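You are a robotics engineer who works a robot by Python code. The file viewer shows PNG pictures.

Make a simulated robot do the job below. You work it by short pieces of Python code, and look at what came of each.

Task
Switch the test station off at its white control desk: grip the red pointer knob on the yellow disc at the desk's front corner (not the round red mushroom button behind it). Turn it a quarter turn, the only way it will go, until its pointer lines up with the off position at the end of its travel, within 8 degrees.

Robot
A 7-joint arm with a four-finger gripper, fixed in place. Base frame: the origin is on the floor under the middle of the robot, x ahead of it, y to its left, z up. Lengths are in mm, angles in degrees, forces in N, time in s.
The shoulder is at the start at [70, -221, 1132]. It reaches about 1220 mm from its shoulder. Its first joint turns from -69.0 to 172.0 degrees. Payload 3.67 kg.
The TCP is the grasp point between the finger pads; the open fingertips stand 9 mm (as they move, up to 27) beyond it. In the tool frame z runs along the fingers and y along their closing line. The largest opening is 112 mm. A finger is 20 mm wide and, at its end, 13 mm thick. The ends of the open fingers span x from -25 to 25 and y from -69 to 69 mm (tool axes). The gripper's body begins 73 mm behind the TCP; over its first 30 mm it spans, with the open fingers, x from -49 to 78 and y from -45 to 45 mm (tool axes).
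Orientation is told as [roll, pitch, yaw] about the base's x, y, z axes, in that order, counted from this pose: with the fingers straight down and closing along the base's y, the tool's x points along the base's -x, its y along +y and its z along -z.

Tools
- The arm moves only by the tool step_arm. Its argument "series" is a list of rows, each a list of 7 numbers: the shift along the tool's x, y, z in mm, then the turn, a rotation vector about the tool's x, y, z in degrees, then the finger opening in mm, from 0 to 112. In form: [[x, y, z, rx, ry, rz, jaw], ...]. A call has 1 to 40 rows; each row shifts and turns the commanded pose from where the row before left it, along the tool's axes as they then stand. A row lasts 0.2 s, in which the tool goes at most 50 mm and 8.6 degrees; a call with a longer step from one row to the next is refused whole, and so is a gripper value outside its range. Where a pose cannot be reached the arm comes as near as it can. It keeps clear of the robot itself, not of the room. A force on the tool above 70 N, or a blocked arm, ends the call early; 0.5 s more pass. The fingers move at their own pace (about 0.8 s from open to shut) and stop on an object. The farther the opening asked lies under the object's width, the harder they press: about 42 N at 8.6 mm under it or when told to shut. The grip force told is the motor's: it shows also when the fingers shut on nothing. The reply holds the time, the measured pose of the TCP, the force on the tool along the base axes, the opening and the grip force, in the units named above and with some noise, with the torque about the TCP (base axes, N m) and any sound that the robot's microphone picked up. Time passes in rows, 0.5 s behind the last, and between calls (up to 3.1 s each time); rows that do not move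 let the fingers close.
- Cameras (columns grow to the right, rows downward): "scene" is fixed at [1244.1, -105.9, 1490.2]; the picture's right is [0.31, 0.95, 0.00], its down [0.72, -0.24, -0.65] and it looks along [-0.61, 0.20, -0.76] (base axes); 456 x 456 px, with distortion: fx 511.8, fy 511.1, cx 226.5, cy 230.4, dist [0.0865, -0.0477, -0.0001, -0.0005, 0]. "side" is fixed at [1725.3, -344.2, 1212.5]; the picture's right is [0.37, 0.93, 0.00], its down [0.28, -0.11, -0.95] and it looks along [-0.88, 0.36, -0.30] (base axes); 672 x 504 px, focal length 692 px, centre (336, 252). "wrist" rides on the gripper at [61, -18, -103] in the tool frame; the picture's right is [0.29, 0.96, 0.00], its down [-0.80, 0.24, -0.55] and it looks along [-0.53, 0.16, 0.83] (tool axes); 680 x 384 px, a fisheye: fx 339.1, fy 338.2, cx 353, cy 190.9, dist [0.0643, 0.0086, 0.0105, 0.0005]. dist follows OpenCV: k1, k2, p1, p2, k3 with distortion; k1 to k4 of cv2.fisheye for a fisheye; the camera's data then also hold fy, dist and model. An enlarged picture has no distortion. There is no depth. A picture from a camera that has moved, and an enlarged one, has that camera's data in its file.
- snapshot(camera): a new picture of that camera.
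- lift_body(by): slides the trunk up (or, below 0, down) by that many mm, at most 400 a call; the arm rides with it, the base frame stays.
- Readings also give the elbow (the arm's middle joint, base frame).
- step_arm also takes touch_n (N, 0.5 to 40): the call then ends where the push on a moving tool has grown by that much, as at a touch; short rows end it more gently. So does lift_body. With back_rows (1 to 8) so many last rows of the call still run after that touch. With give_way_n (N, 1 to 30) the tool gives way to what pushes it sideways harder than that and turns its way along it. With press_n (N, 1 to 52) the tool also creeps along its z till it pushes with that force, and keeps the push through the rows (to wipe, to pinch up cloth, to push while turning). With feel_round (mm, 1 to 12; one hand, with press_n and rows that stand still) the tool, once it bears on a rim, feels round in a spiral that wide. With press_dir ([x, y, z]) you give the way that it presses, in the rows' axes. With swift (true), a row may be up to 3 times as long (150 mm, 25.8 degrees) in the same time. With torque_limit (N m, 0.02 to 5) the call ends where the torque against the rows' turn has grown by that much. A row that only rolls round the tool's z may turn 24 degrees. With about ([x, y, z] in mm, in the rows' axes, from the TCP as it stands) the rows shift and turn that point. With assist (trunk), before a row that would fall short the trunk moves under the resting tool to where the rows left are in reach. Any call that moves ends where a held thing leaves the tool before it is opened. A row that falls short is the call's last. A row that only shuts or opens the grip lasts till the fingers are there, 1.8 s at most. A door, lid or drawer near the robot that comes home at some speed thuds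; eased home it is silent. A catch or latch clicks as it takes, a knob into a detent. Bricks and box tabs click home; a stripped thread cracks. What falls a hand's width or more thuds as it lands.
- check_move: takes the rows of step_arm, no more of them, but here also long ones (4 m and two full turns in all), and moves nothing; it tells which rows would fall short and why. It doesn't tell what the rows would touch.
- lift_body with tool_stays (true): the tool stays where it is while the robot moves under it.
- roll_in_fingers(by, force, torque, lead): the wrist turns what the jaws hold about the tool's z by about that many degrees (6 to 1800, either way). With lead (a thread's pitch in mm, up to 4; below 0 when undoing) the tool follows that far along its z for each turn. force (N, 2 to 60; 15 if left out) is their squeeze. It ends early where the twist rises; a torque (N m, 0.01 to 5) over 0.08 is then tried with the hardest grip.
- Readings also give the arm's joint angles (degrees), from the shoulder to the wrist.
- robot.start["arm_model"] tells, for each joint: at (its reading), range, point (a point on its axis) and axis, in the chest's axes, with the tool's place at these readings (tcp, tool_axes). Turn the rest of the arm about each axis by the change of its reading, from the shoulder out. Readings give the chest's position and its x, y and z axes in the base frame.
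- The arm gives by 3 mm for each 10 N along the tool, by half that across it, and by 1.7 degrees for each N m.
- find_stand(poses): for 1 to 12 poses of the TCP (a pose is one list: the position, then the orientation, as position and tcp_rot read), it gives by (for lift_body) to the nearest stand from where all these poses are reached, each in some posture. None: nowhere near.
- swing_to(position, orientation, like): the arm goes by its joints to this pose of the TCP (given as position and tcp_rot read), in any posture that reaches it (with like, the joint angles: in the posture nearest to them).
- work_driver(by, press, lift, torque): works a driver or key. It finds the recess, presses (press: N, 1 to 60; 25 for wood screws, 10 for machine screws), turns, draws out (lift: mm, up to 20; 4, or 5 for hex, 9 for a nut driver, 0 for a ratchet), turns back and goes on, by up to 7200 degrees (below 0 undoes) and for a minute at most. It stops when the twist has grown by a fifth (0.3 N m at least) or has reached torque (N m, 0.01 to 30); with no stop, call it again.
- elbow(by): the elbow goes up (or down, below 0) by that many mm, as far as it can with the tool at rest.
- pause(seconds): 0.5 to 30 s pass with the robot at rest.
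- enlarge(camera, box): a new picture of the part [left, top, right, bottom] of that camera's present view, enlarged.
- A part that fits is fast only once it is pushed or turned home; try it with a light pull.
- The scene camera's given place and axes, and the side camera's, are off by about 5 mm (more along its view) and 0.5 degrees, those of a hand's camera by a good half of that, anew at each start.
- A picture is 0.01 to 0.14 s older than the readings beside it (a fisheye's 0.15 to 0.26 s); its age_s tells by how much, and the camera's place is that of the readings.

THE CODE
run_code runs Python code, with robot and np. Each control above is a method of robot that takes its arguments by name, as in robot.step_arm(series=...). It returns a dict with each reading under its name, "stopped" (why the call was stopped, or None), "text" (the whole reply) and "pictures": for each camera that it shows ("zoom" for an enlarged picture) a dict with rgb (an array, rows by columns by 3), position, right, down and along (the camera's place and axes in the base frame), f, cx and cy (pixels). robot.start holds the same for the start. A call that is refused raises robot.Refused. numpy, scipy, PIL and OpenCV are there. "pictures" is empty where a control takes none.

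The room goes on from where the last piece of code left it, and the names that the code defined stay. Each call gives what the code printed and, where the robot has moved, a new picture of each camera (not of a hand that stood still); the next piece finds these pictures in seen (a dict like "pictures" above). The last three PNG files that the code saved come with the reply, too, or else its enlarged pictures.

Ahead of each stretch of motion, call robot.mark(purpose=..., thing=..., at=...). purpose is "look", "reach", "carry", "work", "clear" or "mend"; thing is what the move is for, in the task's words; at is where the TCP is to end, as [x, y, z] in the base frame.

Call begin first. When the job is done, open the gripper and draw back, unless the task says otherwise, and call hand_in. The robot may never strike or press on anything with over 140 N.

Request:
begin()

```text
The code runs in /workdir/runs/start0.
clock: 0.0
position: [479.1, 244.5, 993.1]
tcp_rot: [-0.1, 0.1, -0.1]
ft_force: [0.1, 0.4, 0.0]
torque: [-0.02, 0.0, -0.01]
opening: 111.8
grip_force: 0.0
joint angles: [123.4, 1.0, 71.8, 111.3, 117.9, 64.3, -81.7]
elbow: [511.0, -195.1, 1407.5]
trunk travel left (down, up): [-580.0, 260.0]
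chest position: [0.8, -0.6, 1131.7]
chest axes: [[1.0, -0.0002, -0.0002], [0.0002, 1.0, 0.0001], [0.0002, -0.0001, 1.0]]
at 0 s; pictures: scene, wrist, side
```

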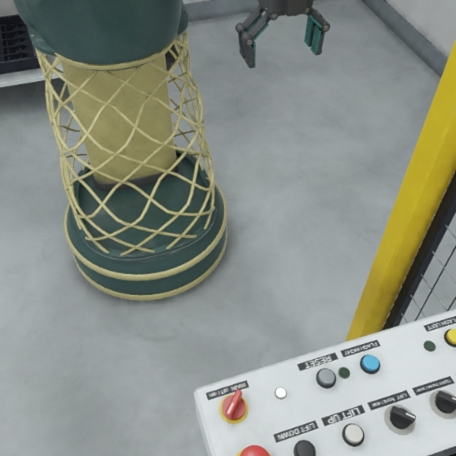

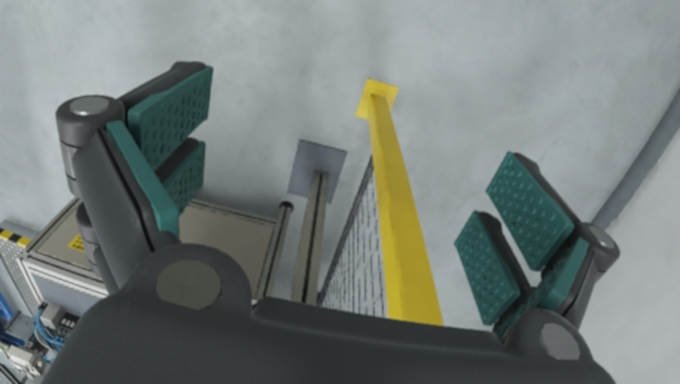

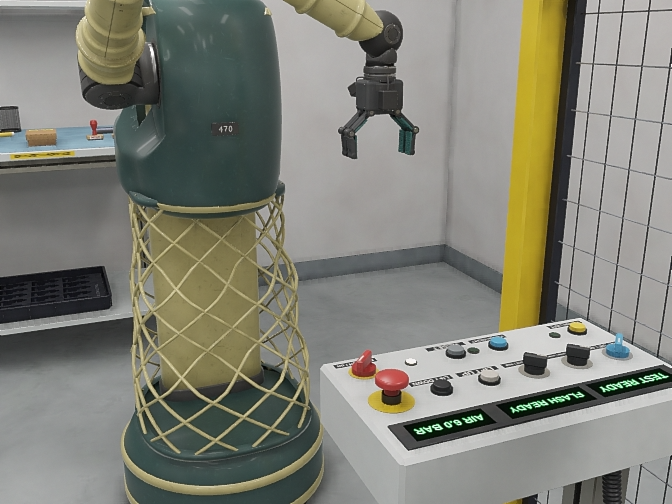

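```python
from PIL import Image
print(robot.start.keys())
print(robot.start['arm_model'])
a=robot.enlarge(camera="scene", box=[195,365,275,445])
b=robot.enlarge(camera="side", box=[325,330,425,420])
Image.fromarray(a['pictures']['zoom']['rgb']).save('a.png')
Image.fromarray(b['pictures']['zoom']['rgb']).save('b.png')
for r in (a,b):
    z=r['pictures']['zoom']; print({k:(v if k!='rgb' else v.shape) for k,v in z.items()})
```

```text
dict_keys(['stopped', 'text', 'clock', 'position', 'tcp_rot', 'ft_force', 'torque', 'opening', 'grip_force', 'joint angles', 'elbow', 'trunk travel left (down, up)', 'chest position', 'chest axes', 'pictures', 'arm_model'])
{'at': [123.36, 0.97, 71.83, 111.27, 117.86, 64.28, -81.66], 'range': [[-66.0, 170.0], [-23.0, 147.0], [-147.0, 147.0], [2.0, 144.0], [-164.0, 164.0], [-115.0, 115.0], [-172.0, 172.0]], 'point': [[69.8, -136.1, 0.1], [69.8, -221.4, 0.1], [200.1, -224.0, 85.9], [510.8, -195.4, 276.9], [521.6, -46.5, 225.6], [479.1, 244.5, 83.9], [479.1, 244.5, 28.9]], 'axis': [[0.0, -1.0, 0.0001], [0.55, -0.0001, -0.8352], [0.835, -0.0169, 0.5499], [-0.5182, 0.3119, 0.7964], [-0.1305, 0.8914, -0.4341], [-0.9894, -0.1449, -0.0003], [0.0003, 0.0, -1.0]], 'slides': [False, False, False, False, False, False, False], 'tcp': [479.1, 244.5, -137.6], 'tool_axes': [[-1.0, 0.0001, -0.0003], [0.0001, 1.0, 0.0], [0.0003, 0.0, -1.0]]}
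{'position': array([1244.1, -105.9, 1490.2]), 'right': array([0.3113, 0.9503, 0.    ]), 'down': array([ 0.7245, -0.2374, -0.6471]), 'along': array([-0.6149,  0.2015, -0.7624]), 'f': 2934.9, 'cx': 179.3, 'cy': -764.1, 'age_s': 0.081, 'rgb': (456, 456, 3)}
{'position': array([1725.3, -344.2, 1212.5]), 'right': array([0.3749, 0.9271, 0.    ]), 'down': array([ 0.2764, -0.1117, -0.9545]), 'along': array([-0.8849,  0.3578, -0.2981]), 'f': 3877.2, 'cx': 117.6, 'cy': -436.8, 'age_s': 0.08, 'rgb': (504, 672, 3)}
at 0 s; pictures: a.png, b.png
```

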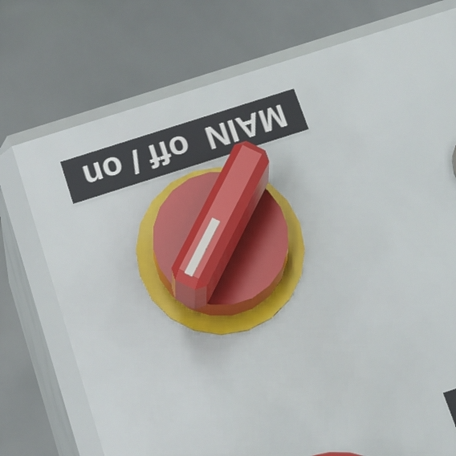

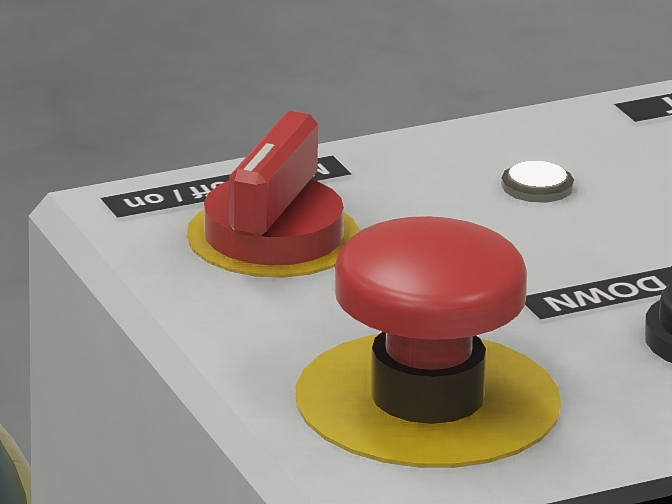

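```python
A=a['pictures']['zoom']; B=b['pictures']['zoom']
def ray(c,u,v):
    d=np.array(c['along'])+np.array(c['right'])*(u-c['cx'])/c['f']+np.array(c['down'])*(v-c['cy'])/c['f']
    return np.array(c['position'],float), d/np.linalg.norm(d)
def tri(*rs):
    M=np.zeros((3,3));b_=np.zeros(3)
    for o,d in rs:
        P=np.eye(3)-np.outer(d,d);M+=P;b_+=P@o
    p=np.linalg.solve(M,b_)
    return p,[round(float(np.linalg.norm(np.cross(p-o,d))),1) for o,d in rs]
for n,pa,pb in [('white tip',(190,274),(251,169)),('white in',(216,220),(269,144)),('rear top',(250,147),(299,113)),('label1',(61,162),(101,197)),('label2',(74,203),(117,217)),('label3',(295,90),(334,156)),('label4',(308,129),(352,174)),('disc',(220,250),(273,236))]:
    print(n,tri(ray(A,*pa),ray(B,*pb)))
c=robot.enlarge(camera="scene", box=[180,180,456,456])
d=robot.enlarge(camera="side", box=[310,280,672,504])
C=c['pictures']['zoom'];D=d['pictures']['zoom']
Image.fromarray(C['rgb']).resize((912,912),Image.LANCZOS).save('c.png')
Image.fromarray(D['rgb']).resize((1344,1008),Image.LANCZOS).save('d.png')
```

```text
white tip (array([1004.83524659,  -22.81799836,  824.28451689]), [2.0, 2.0])
white in (array([994.48919785, -13.40021627, 824.04294458]), [1.7, 1.7])
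rear top (array([9.80085020e+02, 2.97291805e-01, 8.22993054e+02]), [2.0, 2.0])
label1 (array([960.22189465, -41.12119734, 800.11938917]), [1.9, 1.9])
label2 (array([970.84504955, -41.20011358, 799.92766087]), [1.8, 1.8])
label3 (array([960.32730141,  19.13549674, 799.59949602]), [1.8, 1.8])
label4 (array([970.88748831,  18.82713337, 799.7346589 ]), [1.9, 1.9])
disc (array([992.58782185, -11.37098773, 799.60300479]), [1.8, 1.8])
at 0 s; pictures: c.png, d.png
```

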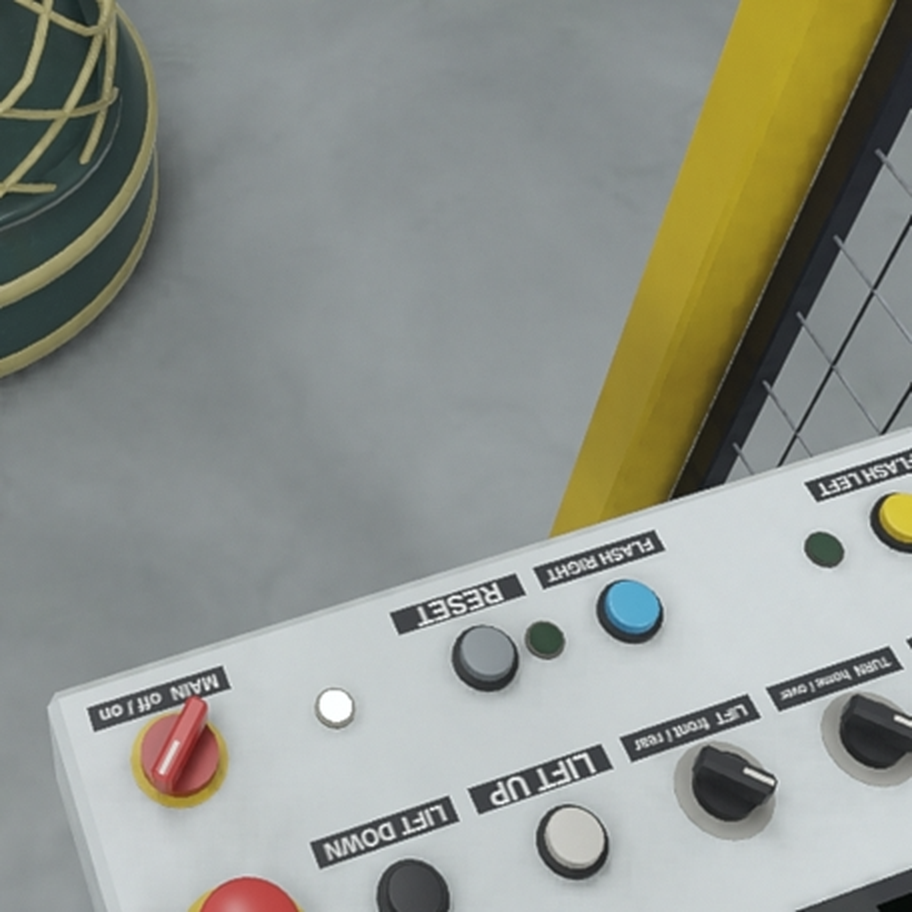

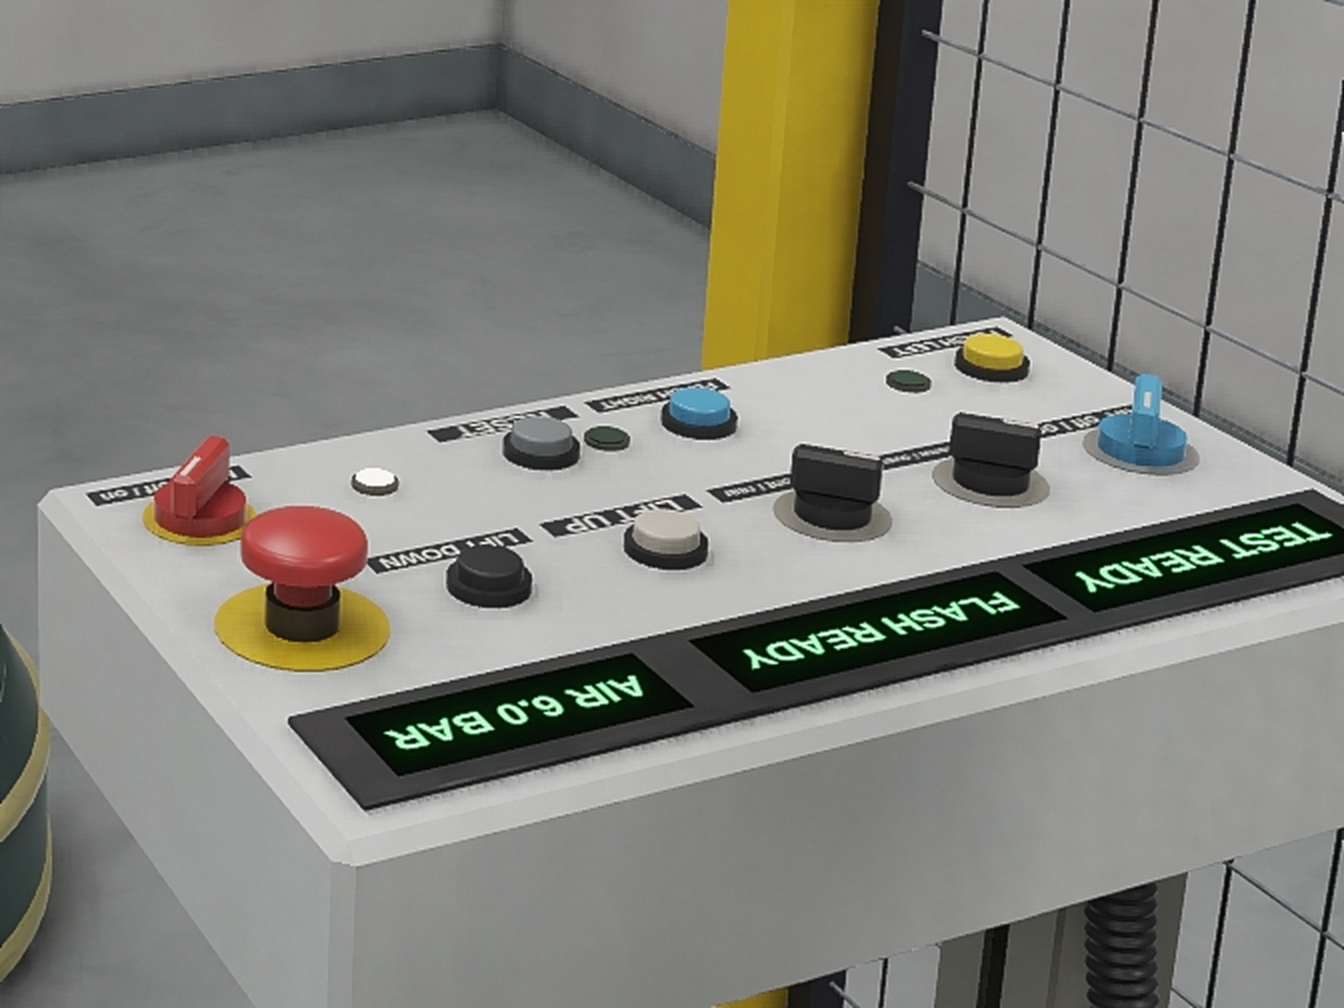

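```python
from scipy.spatial.transform import Rotation as Rot
def onz(r,z):
    o,d=r; return o+d*(z-o[2])/d[2]
print('mush disc',onz(ray(B,428,398),800))
m=onz(ray(B,428,398),800)
def height(r,xy):
    o,d=r; t=np.dot(np.array(xy)-o[:2],d[:2])/np.dot(d[:2],d[:2]); return o+t*d
print('mush top',height(ray(B,431,250),m[:2]), 'radius',95/B['f']*np.linalg.norm(m-B['position']))
print('knob base top',height(ray(B,274,207),(992.5,-11.4)))
print('post',tri(ray(C,320,160),ray(D,385,100)))
S=robot.start['pictures']
print({k:{kk:vv for kk,vv in v.items() if kk!='rgb'} for k,v in S.items()})
import cv2
def fray(c,u,v):
    K=np.array([[c['f'],0,c['cx']],[0,c['fy'],c['cy']],[0,0,1]])
    p=cv2.fisheye.undistortPoints(np.array([[[u,v]]],float),K,np.array(c['dist'],float))[0,0]
    d=np.array(c['along'])+p[0]*np.array(c['right'])+p[1]*np.array(c['down'])
    return np.array(c['position'],float),d/np.linalg.norm(d)
print('post foot',onz(fray(S['wrist'],378,100),0))
R0=np.diag([-1.,1,-1])
def Rof(rpy): return Rot.from_euler('xyz',rpy,degrees=True).as_matrix()@R0
cmd={'p':np.array([479.1,244.5,993.5]),'R':Rof([0,0,0]),'j':112.}
def rows_from(poses,c=None):
    c=c or cmd
    p,R=c['p'],c['R'];rows=[]
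    for q,Q,j in poses:
        rows.append([*map(float,R.T@(q-p)),*map(float,Rot.from_matrix(R.T@Q).as_rotvec(degrees=True)),float(j)])
        p,R=q,Q
    return rows
def ease(t): return t*t*(3-2*t)
P0=cmd['p'];P3=np.array([992.5,-11.4,885.])
P1=P0+np.array([170,-130,0]);P2=np.array([985,-11.4,985.])
n=22;poses=[]
for i in range(1,n+1):
    s=ease(i/n)
    q=(1-s)**3*P0+3*s*(1-s)**2*P1+3*s*s*(1-s)*P2+s**3*P3
    poses.append((q,Rof([0,0,-44.5*s]),112 if i<8 else max(34,112-13*(i-7))))
rows=rows_from(poses)
print(np.round([np.linalg.norm(r[:3]) for r in rows]))
ext=poses+[(np.array([992.5,-11.4,838.]),Rof([0,0,-44.5]),34)]+[(np.array([992.5,-11.4,838.]),Rof([0,0,y]),34) for y in (-20,0,20,50)]+[(np.array([970,-11.4,950.]),Rof([0,0,45]),34)]
print(robot.check_move(series=rows_from(ext))['text'])
```

```text
mush disc [1073.82401421  -10.038494    800.        ]
mush top [1073.73150088  -10.21897961  834.66314476] radius 20.591211621784584
knob base top [993.3360003   -9.57133976 806.84792188]
post (array([890.24827128, 269.79702534, 842.29365739]), [23.1, 23.1])
{'scene': {'position': array([1244.1, -105.9, 1490.2]), 'right': array([0.3113, 0.9503, 0.    ]), 'down': array([ 0.7245, -0.2374, -0.6471]), 'along': array([-0.6149,  0.2015, -0.7624]), 'f': 511.8, 'cx': 226.5, 'cy': 230.4, 'fy': 511.1, 'dist': array([ 0.0865, -0.0477, -0.0001, -0.0005,  0.    ]), 'model': 'radial', 'age_s': 0.081}, 'wrist': {'position': array([ 419.4,  224.9, 1097.9]), 'right': array([-2.881e-01,  9.576e-01,  6.000e-04]), 'down': array([0.7968, 0.2394, 0.5548]), 'along': array([ 0.5311,  0.1603, -0.832 ]), 'f': 339.1, 'cx': 353.0, 'cy': 190.9, 'fy': 338.2, 'dist': array([0.0643, 0.0086, 0.0105, 0.0005]), 'model': 'fisheye', 'age_s': 0.215}, 'side': {'position': array([1725.3, -344.2, 1212.5]),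 'right': array([0.3749, 0.9271, 0.    ]), 'down': array([ 0.2764, -0.1117, -0.9545]), 'along': array([-0.8849,  0.3578, -0.2981]), 'f': 692.4, 'cx': 336.0, 'cy': 252.0, 'age_s': 0.08}}
post foot [743.63811535 410.83353659   0.        ]
[ 4. 11. 18. 25. 32. 37. 43. 47. 49. 50. 49. 46. 42. 37. 31. 25. 20. 15.
 11.  8.  5.  2.]
would fall short: row 27, 28 (row 27: joint 7 at its end (1 is at the shoulder); short by 1.0 mm and 21.0 degrees; another posture of the arm reaches the last pose; with assist the robot looks for a place from which the rows are in reach)
at 0 s; pictures: scene, wrist, side
```

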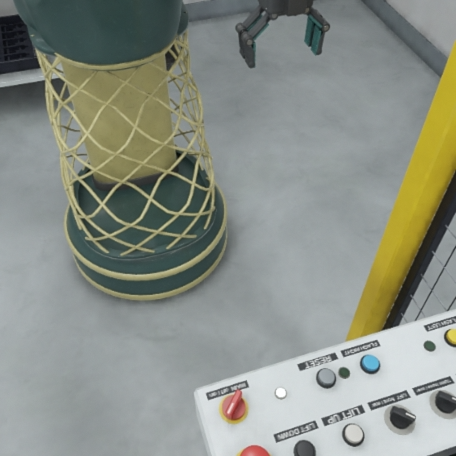

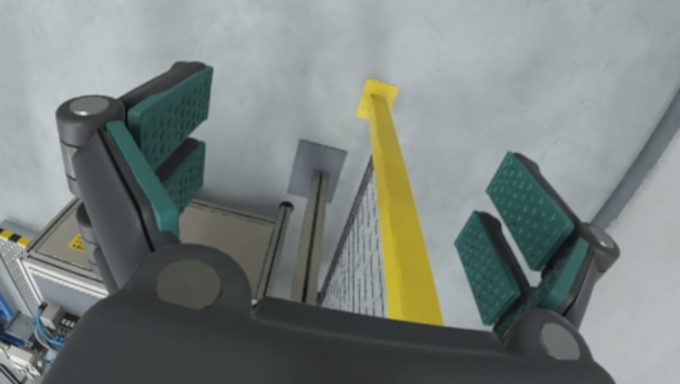

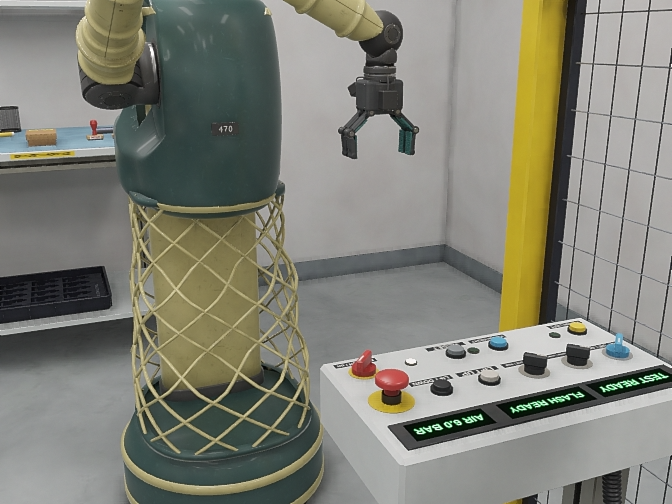

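```python
def trap(n,a):
    w=np.array([min(1,(i+.5)/a,(n-i-.5)/a) for i in range(n)]);return np.cumsum(w)/w.sum()
n=31;poses=[]
P3=np.array([992.5,-11.4,875.])
sy=trap(n,4);sp=trap(n,6)
for i in range(n):
    s=sp[i]
    q=(1-s)**3*P0+3*s*(1-s)**2*P1+3*s*s*(1-s)*P2+s**3*P3
    poses.append((q,Rof([0,0,-224.5*sy[i]]),112 if i<12 else max(34,112-13*(i-11))))
rows=rows_from(poses)
print(np.round([np.linalg.norm(r[:3]) for r in rows]),np.round([np.linalg.norm(r[3:6]) for r in rows],1))
ext=poses+[(np.array([992.5,-11.4,835.]),Rof([0,0,-224.5]),34)]+[(np.array([992.5,-11.4,835.]),Rof([0,0,y]),34) for y in (-200,-180,-160,-128)]+[(np.array([960,-11.4,960.]),Rof([0,0,-135]),34)]
print(robot.check_move(series=rows_from(ext))['text'])
```

```text
[ 2.  6. 11. 16. 21. 26. 29. 30. 30. 30. 30. 30. 30. 30. 29. 28. 27. 26.
 25. 23. 22. 20. 18. 17. 15. 13. 10.  8.  5.  3.  1.] [1.  3.1 5.2 7.3 8.3 8.3 8.3 8.3 8.3 8.3 8.3 8.3 8.3 8.3 8.3 8.3 8.3 8.3
 8.3 8.3 8.3 8.3 8.3 8.3 8.3 8.3 8.3 7.3 5.2 3.1 1. ]
every row is in reach
at 0 s; pictures: scene, wrist, side
```

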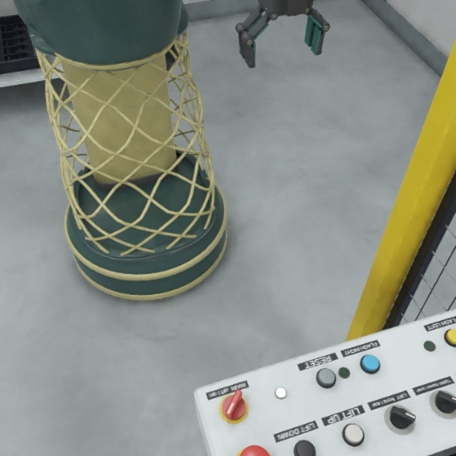

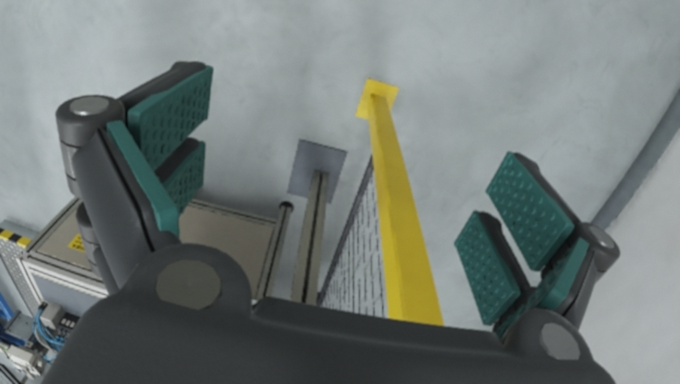

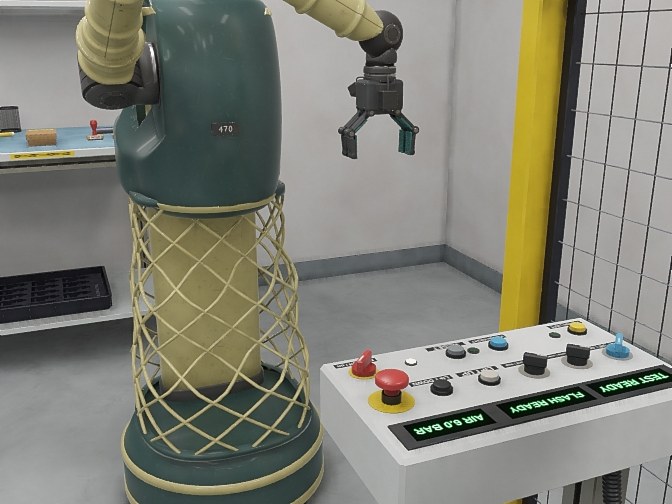

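```python
def go(poses,**kw):
    r=robot.step_arm(series=rows_from(poses),**kw)
    cmd['p'],cmd['R'],cmd['j']=poses[-1]
    print(r['text']);return r
robot.mark(purpose="reach",thing="red pointer knob",at=[992.5,-11.4,875.])
r=go(poses)
e=robot.enlarge(camera="side", box=[305,290,435,410]);E=e['pictures']['zoom']
f=robot.enlarge(camera="wrist", box=[230,60,470,260]);F=f['pictures']['zoom']
Image.fromarray(E['rgb']).save('e.png');Image.fromarray(F['rgb']).save('f.png')
for z in (E,F): print({k:(v if k!='rgb' else v.shape) for k,v in z.items()})
```

```text
clock: 6.5
position: [992.1, -12.9, 876.0]
tcp_rot: [0.1, 0.0, 135.7]
ft_force: [0.5, -0.5, 0.1]
torque: [-0.01, 0.01, 0.02]
opening: 33.6
grip_force: 0.0
joint angles: [106.3, 0.2, 36.2, 46.8, 142.3, 68.2, 71.7]
elbow: [578.6, -199.3, 1249.7]
joints allow a turn about the tool's z of: [100.0, -250.0]
trunk travel left (down, up): [-580.0, 260.0]
chest position: [0.8, -0.6, 1131.8]
chest axes: [[1.0, 0.0, -0.0001], [0.0, 1.0, 0.0001], [0.0001, -0.0001, 1.0]]
{'position': array([1725.3, -344.2, 1212.5]), 'right': array([0.3749, 0.9271, 0.    ]), 'down': array([ 0.2764, -0.1117, -0.9545]), 'along': array([-0.8849,  0.3578, -0.2981]), 'f': 2907.9, 'cx': 193.2, 'cy': -159.6, 'age_s': 0.108, 'rgb': (504, 672, 3)}
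{'position': array([1048.2,  -40.7,  979.6]), 'right': array([-4.626e-01, -8.866e-01,  5.000e-04]), 'down': array([-0.7368,  0.3848,  0.5559]), 'along': array([-0.4931,  0.2568, -0.8312]), 'f': 890.1, 'cx': 349.0, 'cy': 430.7, 'age_s': 0.209, 'rgb': (680, 680, 3)}
at 6 s; pictures: scene, wrist, side, e.png, f.png
```

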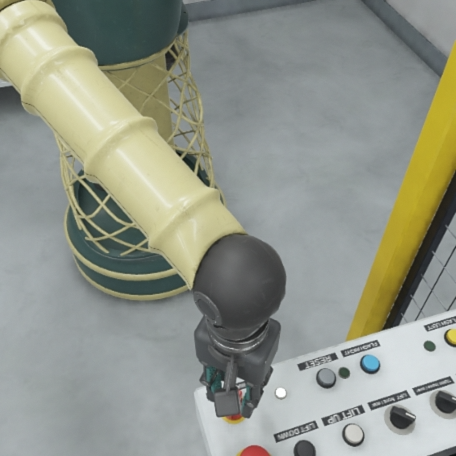

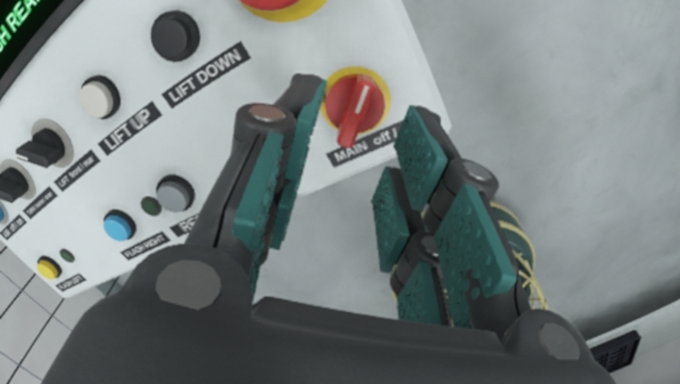

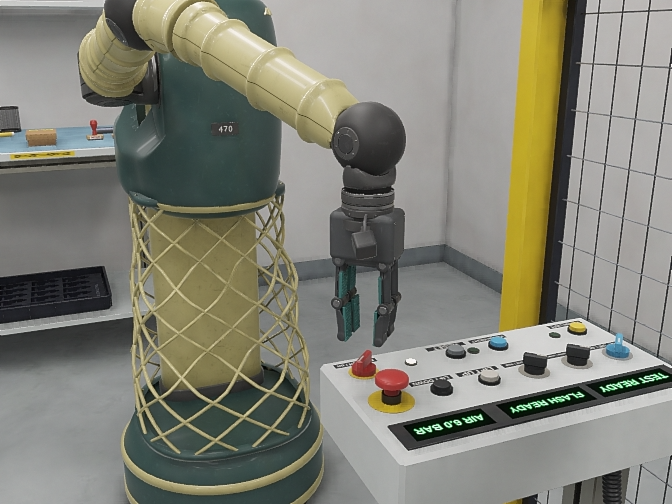

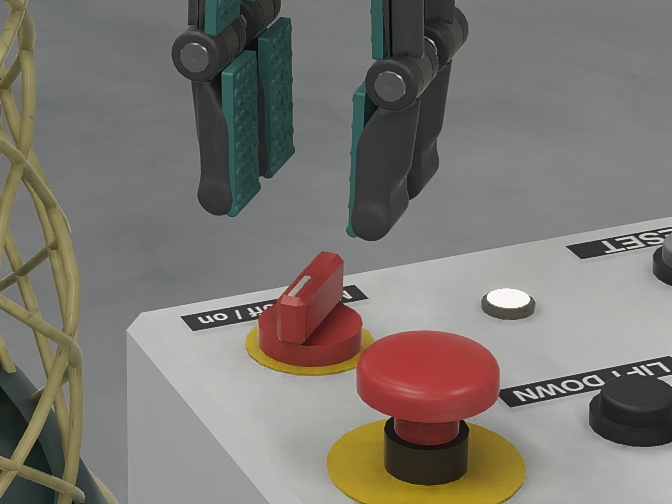

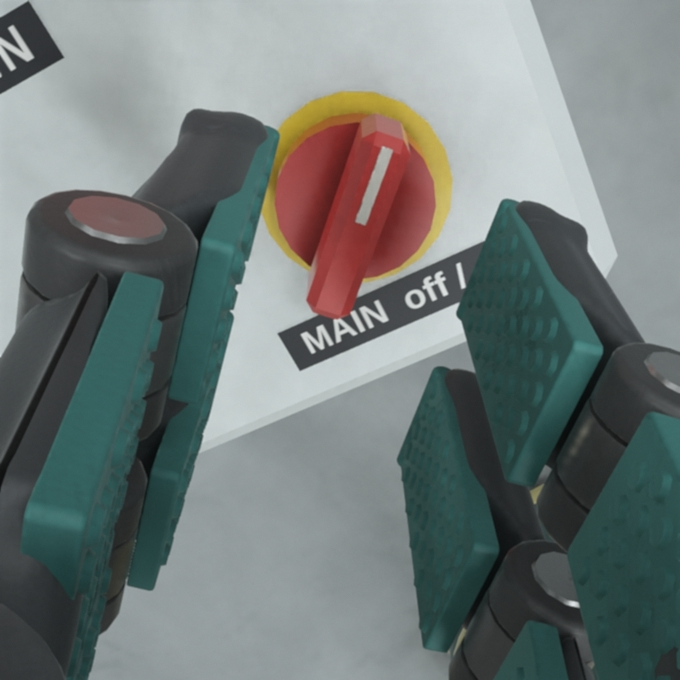

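```python
for n_,pa,pb,pf in [('white tip',(190,274),(251,169),(387,149)),('white in',(216,220),(269,144),(361,224)),('label3',(295,90),(334,156),(300,370)),('label4',(308,129),(352,174),(278,334)),('disc',(220,250),(273,236),(357,185))]:
    print(n_,'AB',tri(ray(A,*pa),ray(B,*pb))[0].round(1),'BF',tri(ray(F,*pf),ray(B,*pb)),'F',onz(ray(F,*pf),824 if 'white' in n_ else 800).round(1))
print('tip -y near',tri(ray(E,232,217),ray(F,505,200)))
print('tip -y near2',tri(ray(E,260,187),ray(F,458,313)))
print('tip -y far1',tri(ray(E,270,178),ray(F,436,368)))
print('tip -y far2',tri(ray(E,294,150),ray(F,398,460)))
print('tip +y near',tri(ray(E,347,236),ray(F,279,130)))
def proj(c,p):
    d=np.array(p)-c['position'];z=d@c['along'];return np.array([c['cx']+c['f']*(d@c['right'])/z,c['cy']+c['f']*(d@c['down'])/z])
Rm=Rof(r['tcp_rot']);pm=np.array(r['position'])
for x in (25,-25):
  for y in (16.8,-16.8):
    for z in (24,27):
        q=pm+Rm@np.array([x,y,z]);print(x,y,z,q.round(1),proj(E,q).round(),proj(F,q).round())
# yellow disc fit
from scipy.optimize import least_squares
def discfit(c,z,box=None):
    im=c['rgb'].astype(float);mask=((im[...,1]-im[...,2])>55)|((im[...,0]-im[...,2])>55)
    yel=(im[...,1]-im[...,2])>45
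    cs,_=cv2.findContours(mask.astype(np.uint8),cv2.RETR_EXTERNAL,cv2.CHAIN_APPROX_NONE)
    pts=np.array([onz(ray(c,u,v),z)[:2] for k in cs for u,v in k[:,0] if yel[v,u]])
    pts=pts[np.linalg.norm(pts-[992.5,-11.4],axis=1)<30]
    s=least_squares(lambda x:np.linalg.norm(pts-x[:2],axis=1)-x[2],[992,-11,20],loss='cauchy',f_scale=.2)
    return s.x.round(2)
for z in (796,798,800,802,804): print(z,discfit(A,z),discfit(B,z),discfit(F,z))
```

```text
white tip AB [1004.8  -22.8  824.3] BF (array([1006.2715895 ,  -23.74637409,  825.08979985]), [2.3, 2.3]) F [1005.   -25.7  824. ]
white in AB [994.5 -13.4 824. ] BF (array([995.95455427, -14.08128026, 824.73034771]), [1.7, 1.7]) F [995.  -15.5 824. ]
label3 AB [960.3  19.1 799.6] BF (array([962.71390684,  18.3271399 , 800.55352519]), [1.5, 1.5]) F [962.  17. 800.]
label4 AB [970.9  18.8 799.7] BF (array([973.15574794,  18.15028694, 800.58265956]), [1.5, 1.5]) F [972.4  16.9 800. ]
disc AB [992.6 -11.4 799.6] BF (array([995.82126283, -13.0598737 , 801.36494708]), [2.0, 2.0]) F [994.6 -14.7 800. ]
tip -y near (array([997.90716024, -39.2158096 , 849.67820903]), [1.4, 1.4])
tip -y near2 (array([985.24266229, -25.27588903, 851.73410043]), [1.9, 1.9])
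tip -y far1 (array([976.43776745, -17.89584516, 849.72820284]), [1.7, 1.7])
tip -y far2 (array([963.43417192,  -4.30112555, 851.45216771]), [1.8, 1.8])
tip +y near (array([1022.31661303,  -13.67039522,  849.12671178]), [2.0, 2.0])
25 16.8 24 [998.2 -42.4 852. ] [218. 211.] [517. 193.]
25 16.8 27 [998.2 -42.4 849. ] [218. 220.] [514. 186.]
25 -16.8 24 [1021.7  -18.4  852. ] [325. 229.] [295. 125.]
25 -16.8 27 [1021.7  -18.4  849. ] [325. 239.] [296. 120.]
-25 16.8 24 [962.4  -7.5 852. ] [277. 148.] [407. 459.]
-25 16.8 27 [962.4  -7.5 849. ] [277. 157.] [406. 450.]
-25 -16.8 24 [985.9  16.6 852. ] [380. 165.] [220. 413.]
-25 -16.8 27 [985.9  16.6 849. ] [380. 174.] [222. 404.]
796 [990.25 -12.5   19.99] [986.51  -6.57  20.23] [992.33 -12.98  20.25]
798 [990.98 -12.77  19.93] [990.05  -8.19  20.13] [992.94 -13.28  20.03]
800 [991.71 -13.03  19.88] [993.6   -9.81  20.04] [993.54 -13.58  19.81]
802 [992.45 -13.3   19.82] [997.15 -11.43  19.94] [994.15 -13.88  19.59]
804 [993.18 -13.57  19.76] [1000.7   -13.05   19.84] [994.76 -14.19  19.37]
at 6 s; pictures: none, as the robot has not moved
```

```python
cmd['p']=np.array([992.1,-12.9,876.0]);cmd['R']=Rof([0,0,135.6])
G=np.array([993.8,-15.8,839.0])
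p0=cmd['p'].copy()
poses=[(p0+(G-p0)*np.array([min(1,s*1.6),min(1,s*1.6),s]),Rof([0,0,135.6]),34) for s in trap(8,1.5)]
robot.mark(purpose="reach",thing="red pointer knob",at=G.tolist())
r=go(poses,touch_n=8)
e=robot.enlarge(camera="side", box=[315,320,425,410]);E=e['pictures']['zoom']
f=robot.enlarge(camera="wrist", box=[250,50,470,270]);F=f['pictures']['zoom']
Image.fromarray(E['rgb']).save('e.png');Image.fromarray(F['rgb']).save('f.png')
```

```text
clock: 8.5
position: [994.7, -14.7, 838.4]
tcp_rot: [0.1, -0.1, 135.8]
ft_force: [0.1, 0.2, -1.4]
torque: [0.0, -0.02, 0.02]
opening: 33.6
grip_force: 0.0
joint angles: [103.6, 0.2, 36.1, 45.7, 141.4, 66.6, 71.4]
elbow: [582.2, -203.0, 1224.5]
joints allow a turn about the tool's z of: [100.0, -250.0]
trunk travel left (down, up): [-580.0, 260.0]
chest position: [0.9, -0.8, 1131.8]
chest axes: [[1.0, 0.0, -0.0003], [0.0, 1.0, 0.0003], [0.0003, -0.0003, 1.0]]
at 9 s; pictures: scene, wrist, side, e.png, f.png
```

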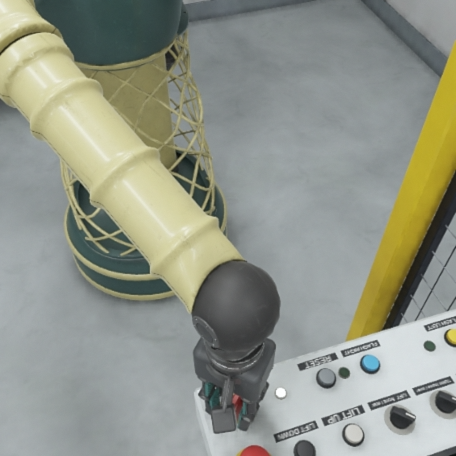

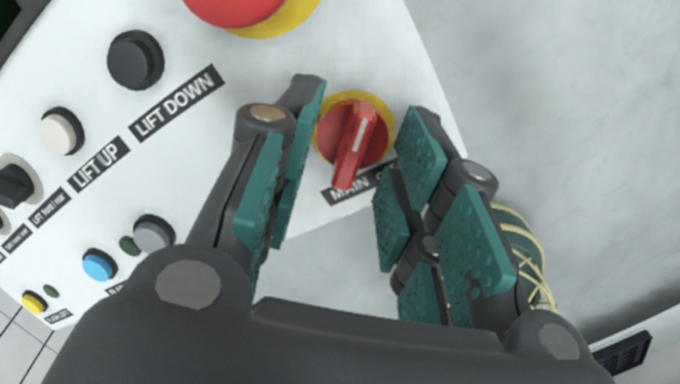

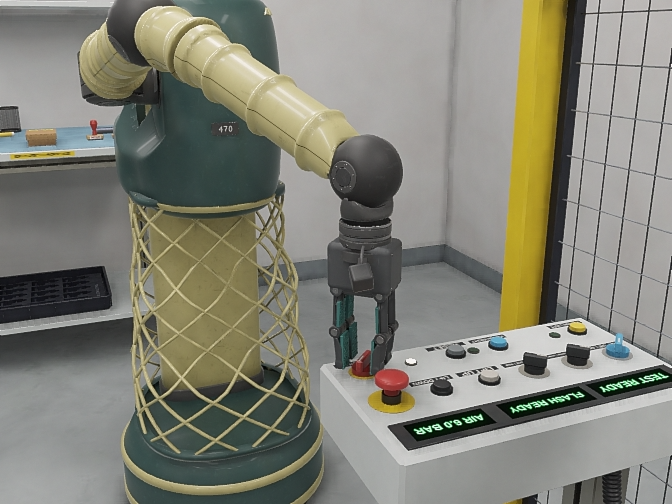

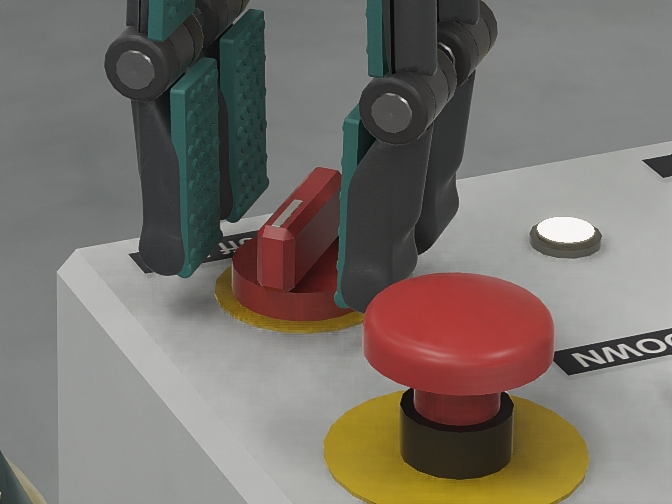

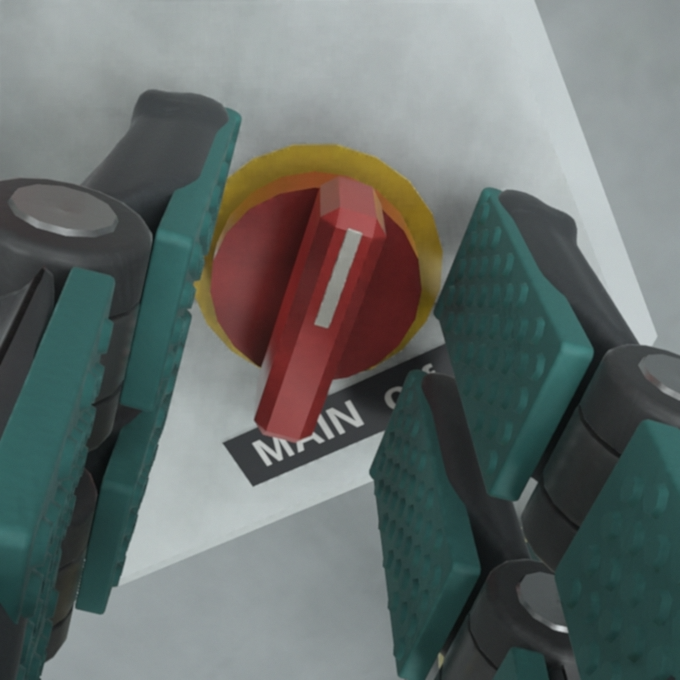

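```python
Rm=Rof(r['tcp_rot']);pm=np.array(r['position'])
T=lambda p:(Rm.T@(p-pm)).round(1)
for nm,uv in [('near+',(487,187)),('near+in',(433,313)),('far+in',(412,371)),('far+',(370,473)),('near-',(242,112))]:
    print(nm,T(onz(ray(F,*uv),812)))
for z in (798,800,802):
    k=discfit(F,z);print(z,k,T(np.array([k[0],k[1],z])))
for nm,uv in [('wt',(354,231)),('wi',(322,326)),('rear',(286,438)),('front',(356,225))]:
    print(nm,T(onz(ray(F,*uv),824)))
```

```text
near+ [25.  17.5 26.4]
near+in [ 5.  17.1 26.4]
far+in [-5.1 17.5 26.4]
far+ [-25.2  17.4  26.5]
near- [ 25.1 -17.   26.3]
798 [994.97 -15.45  19.83] [ 0.8  0.3 40.4]
800 [995.75 -15.85  19.55] [ 1.6  0.  38.4]
802 [996.53 -16.26  19.27] [ 2.5 -0.2 36.4]
wt [18.1  0.2 14.4]
wi [ 4.1  0.2 14.4]
rear [-14.8   0.5  14.4]
front [19.   0.2 14.4]
at 9 s; pictures: none, as the robot has not moved
```

```python
robot.mark(purpose="reach",thing="red pointer knob",at=[995.,-15.,837.])
r=robot.step_arm(series=[[0.5,0.2,1.5,0,0,0,20],[0,0,0,0,0,0,0],[0,0,0,0,0,0,0]])
print(r['text'])
f=robot.enlarge(camera="wrist", box=[250,50,470,270]);F=f['pictures']['zoom']
e=robot.enlarge(camera="side", box=[315,320,425,410]);E=e['pictures']['zoom']
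Image.fromarray(E['rgb']).save('e.png');Image.fromarray(F['rgb']).save('f.png')
```

```text
clock: 9.4
position: [993.9, -14.4, 836.9]
tcp_rot: [0.0, -0.1, 135.8]
ft_force: [1.5, 1.9, 0.1]
mean force: [1.28, 1.11, 0.26]
torque: [-0.07, -0.14, -0.01]
opening: 9.3
grip_force: 41.6
joint angles: [103.5, 0.1, 36.1, 45.6, 141.4, 66.6, 71.4]
elbow: [584.3, -200.3, 1223.9]
joints allow a turn about the tool's z of: [100.0, -250.0]
trunk travel left (down, up): [-580.0, 260.0]
chest position: [1.0, -0.7, 1131.8]
chest axes: [[1.0, 0.0001, -0.0004], [-0.0001, 1.0, 0.0001], [0.0004, -0.0001, 1.0]]
at 9 s; pictures: scene, wrist, side, e.png, f.png
```

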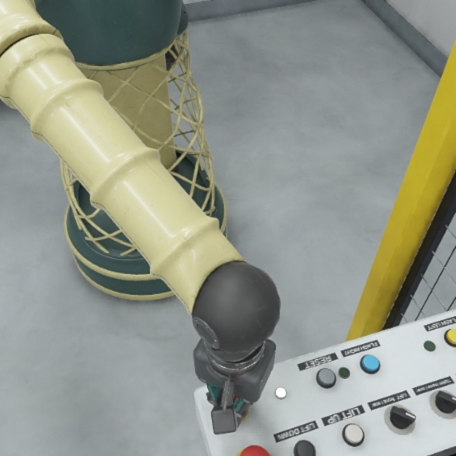

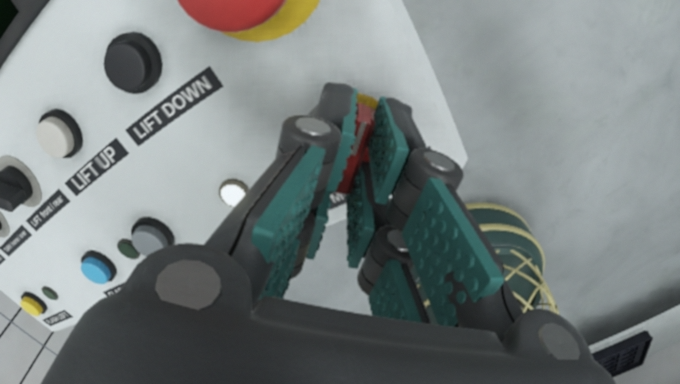

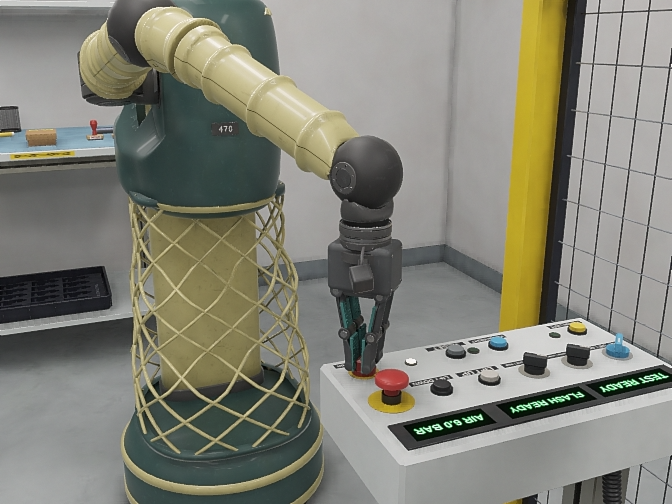

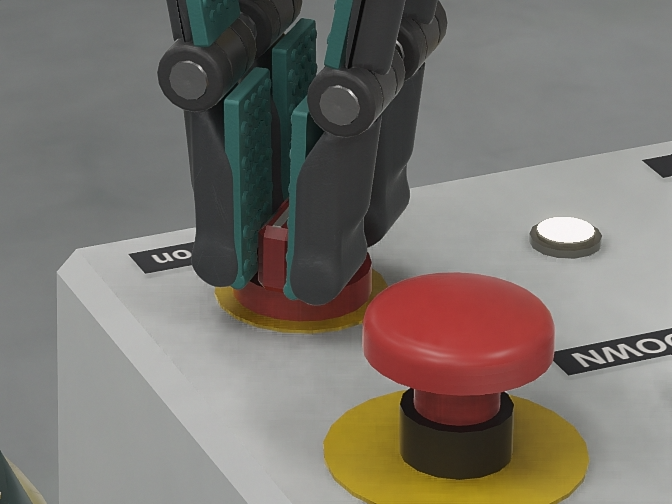

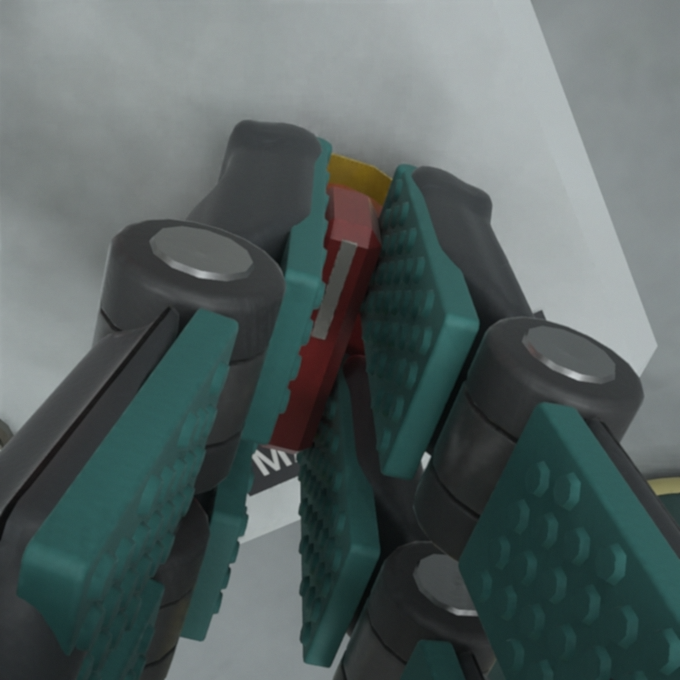

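```python
robot.mark(purpose="work",thing="red pointer knob",at=[994.,-14.5,837.])
st=[1.5,2.5,3,4]+[5]*13+[4,3,3,2,1.5,1]
print(sum(st))
r=robot.step_arm(series=[[0,0,0,0,0,-s,0] for s in st],torque_limit=0.8)
print(r['text'])
f=robot.enlarge(camera="wrist", box=[250,50,470,270]);F=f['pictures']['zoom']
e=robot.enlarge(camera="side", box=[315,320,425,410]);E=e['pictures']['zoom']
Image.fromarray(E['rgb']).save('e.png');Image.fromarray(F['rgb']).save('f.png')
```

```text
90.5
clock: 14.3
position: [993.9, -14.7, 837.0]
tcp_rot: [0.2, -0.2, -134.9]
ft_force: [-3.5, -2.6, 4.8]
torque: [-0.29, 0.4, -0.63]
opening: 9.3
grip_force: 41.4
joint angles: [100.2, 3.6, 48.1, 45.4, 127.9, 70.4, -13.9]
elbow: [585.8, -225.3, 1199.0]
joints allow a turn about the tool's z of: [200.0, -160.0]
trunk travel left (down, up): [-580.0, 260.0]
chest position: [0.5, -0.8, 1131.7]
chest axes: [[1.0, 0.0, 0.0002], [0.0, 1.0, 0.0003], [-0.0002, -0.0003, 1.0]]
heard: click
at 14 s; pictures: scene, wrist, side, e.png, f.png
```

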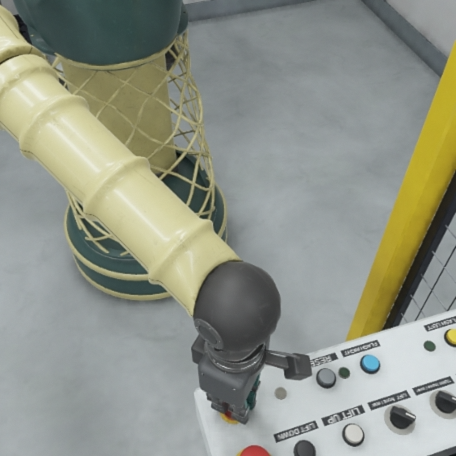

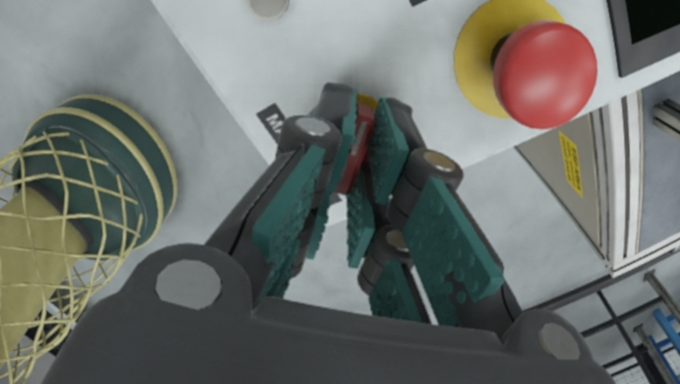

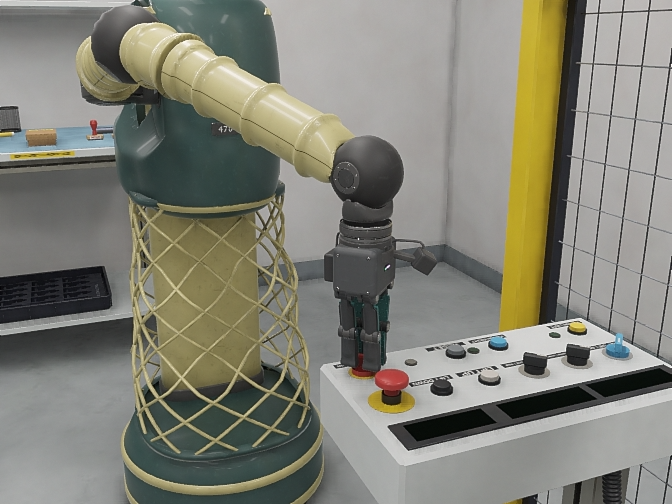

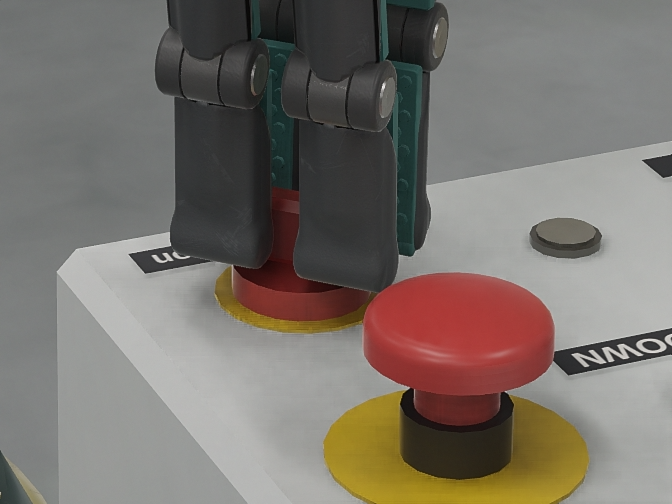

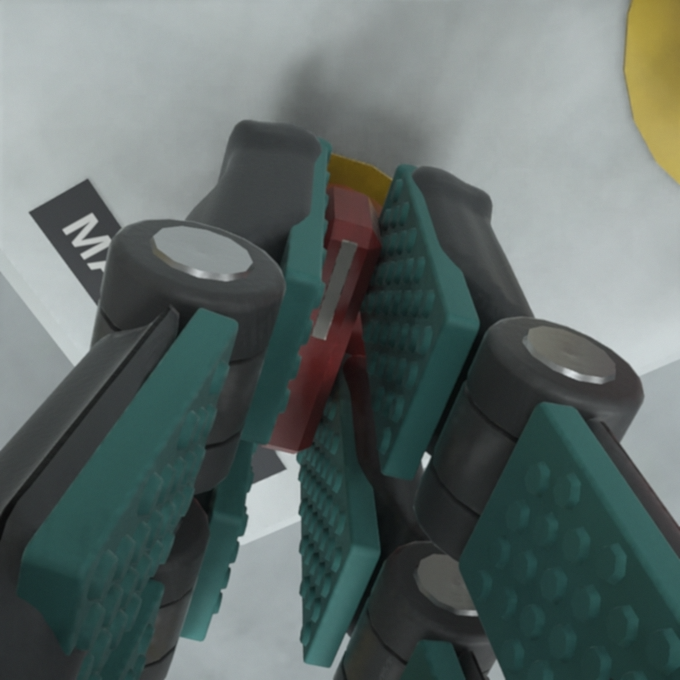

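```python
cmd['p']=np.array([993.9,-14.7,837.0]);cmd['R']=Rof([0,0,-134.0])
p0=cmd['p'].copy();Q=cmd['R'].copy()
poses=[(p0,Q,34)]+[(p0+np.array([-70*s**3,0,130*s]),Q,34) for s in trap(8,2.5)]
print(robot.check_move(series=rows_from(poses))['text'])
robot.mark(purpose="clear",thing="red pointer knob",at=poses[-1][0].tolist())
r=go(poses)
a2=robot.enlarge(camera="scene", box=[195,365,275,445]);A2=a2['pictures']['zoom']
b2=robot.enlarge(camera="side", box=[325,330,425,420]);B2=b2['pictures']['zoom']
Image.fromarray(A2['rgb']).save('a2.png');Image.fromarray(B2['rgb']).save('b2.png')
```

```text
every row is in reach
clock: 17.6
position: [925.7, -12.6, 966.6]
tcp_rot: [0.0, -0.2, -134.0]
ft_force: [0.2, 0.0, -0.4]
torque: [0.0, 0.02, -0.02]
opening: 34.1
grip_force: 0.0
joint angles: [114.2, 10.0, 49.3, 65.1, 128.6, 71.4, -6.3]
elbow: [549.4, -281.5, 1322.3]
joints allow a turn about the tool's z of: [190.0, -170.0]
trunk travel left (down, up): [-580.0, 260.0]
chest position: [0.9, -0.7, 1131.8]
chest axes: [[1.0, 0.0, -0.0002], [0.0, 1.0, 0.0001], [0.0002, -0.0001, 1.0]]
at 18 s; pictures: scene, wrist, side, a2.png, b2.png
```

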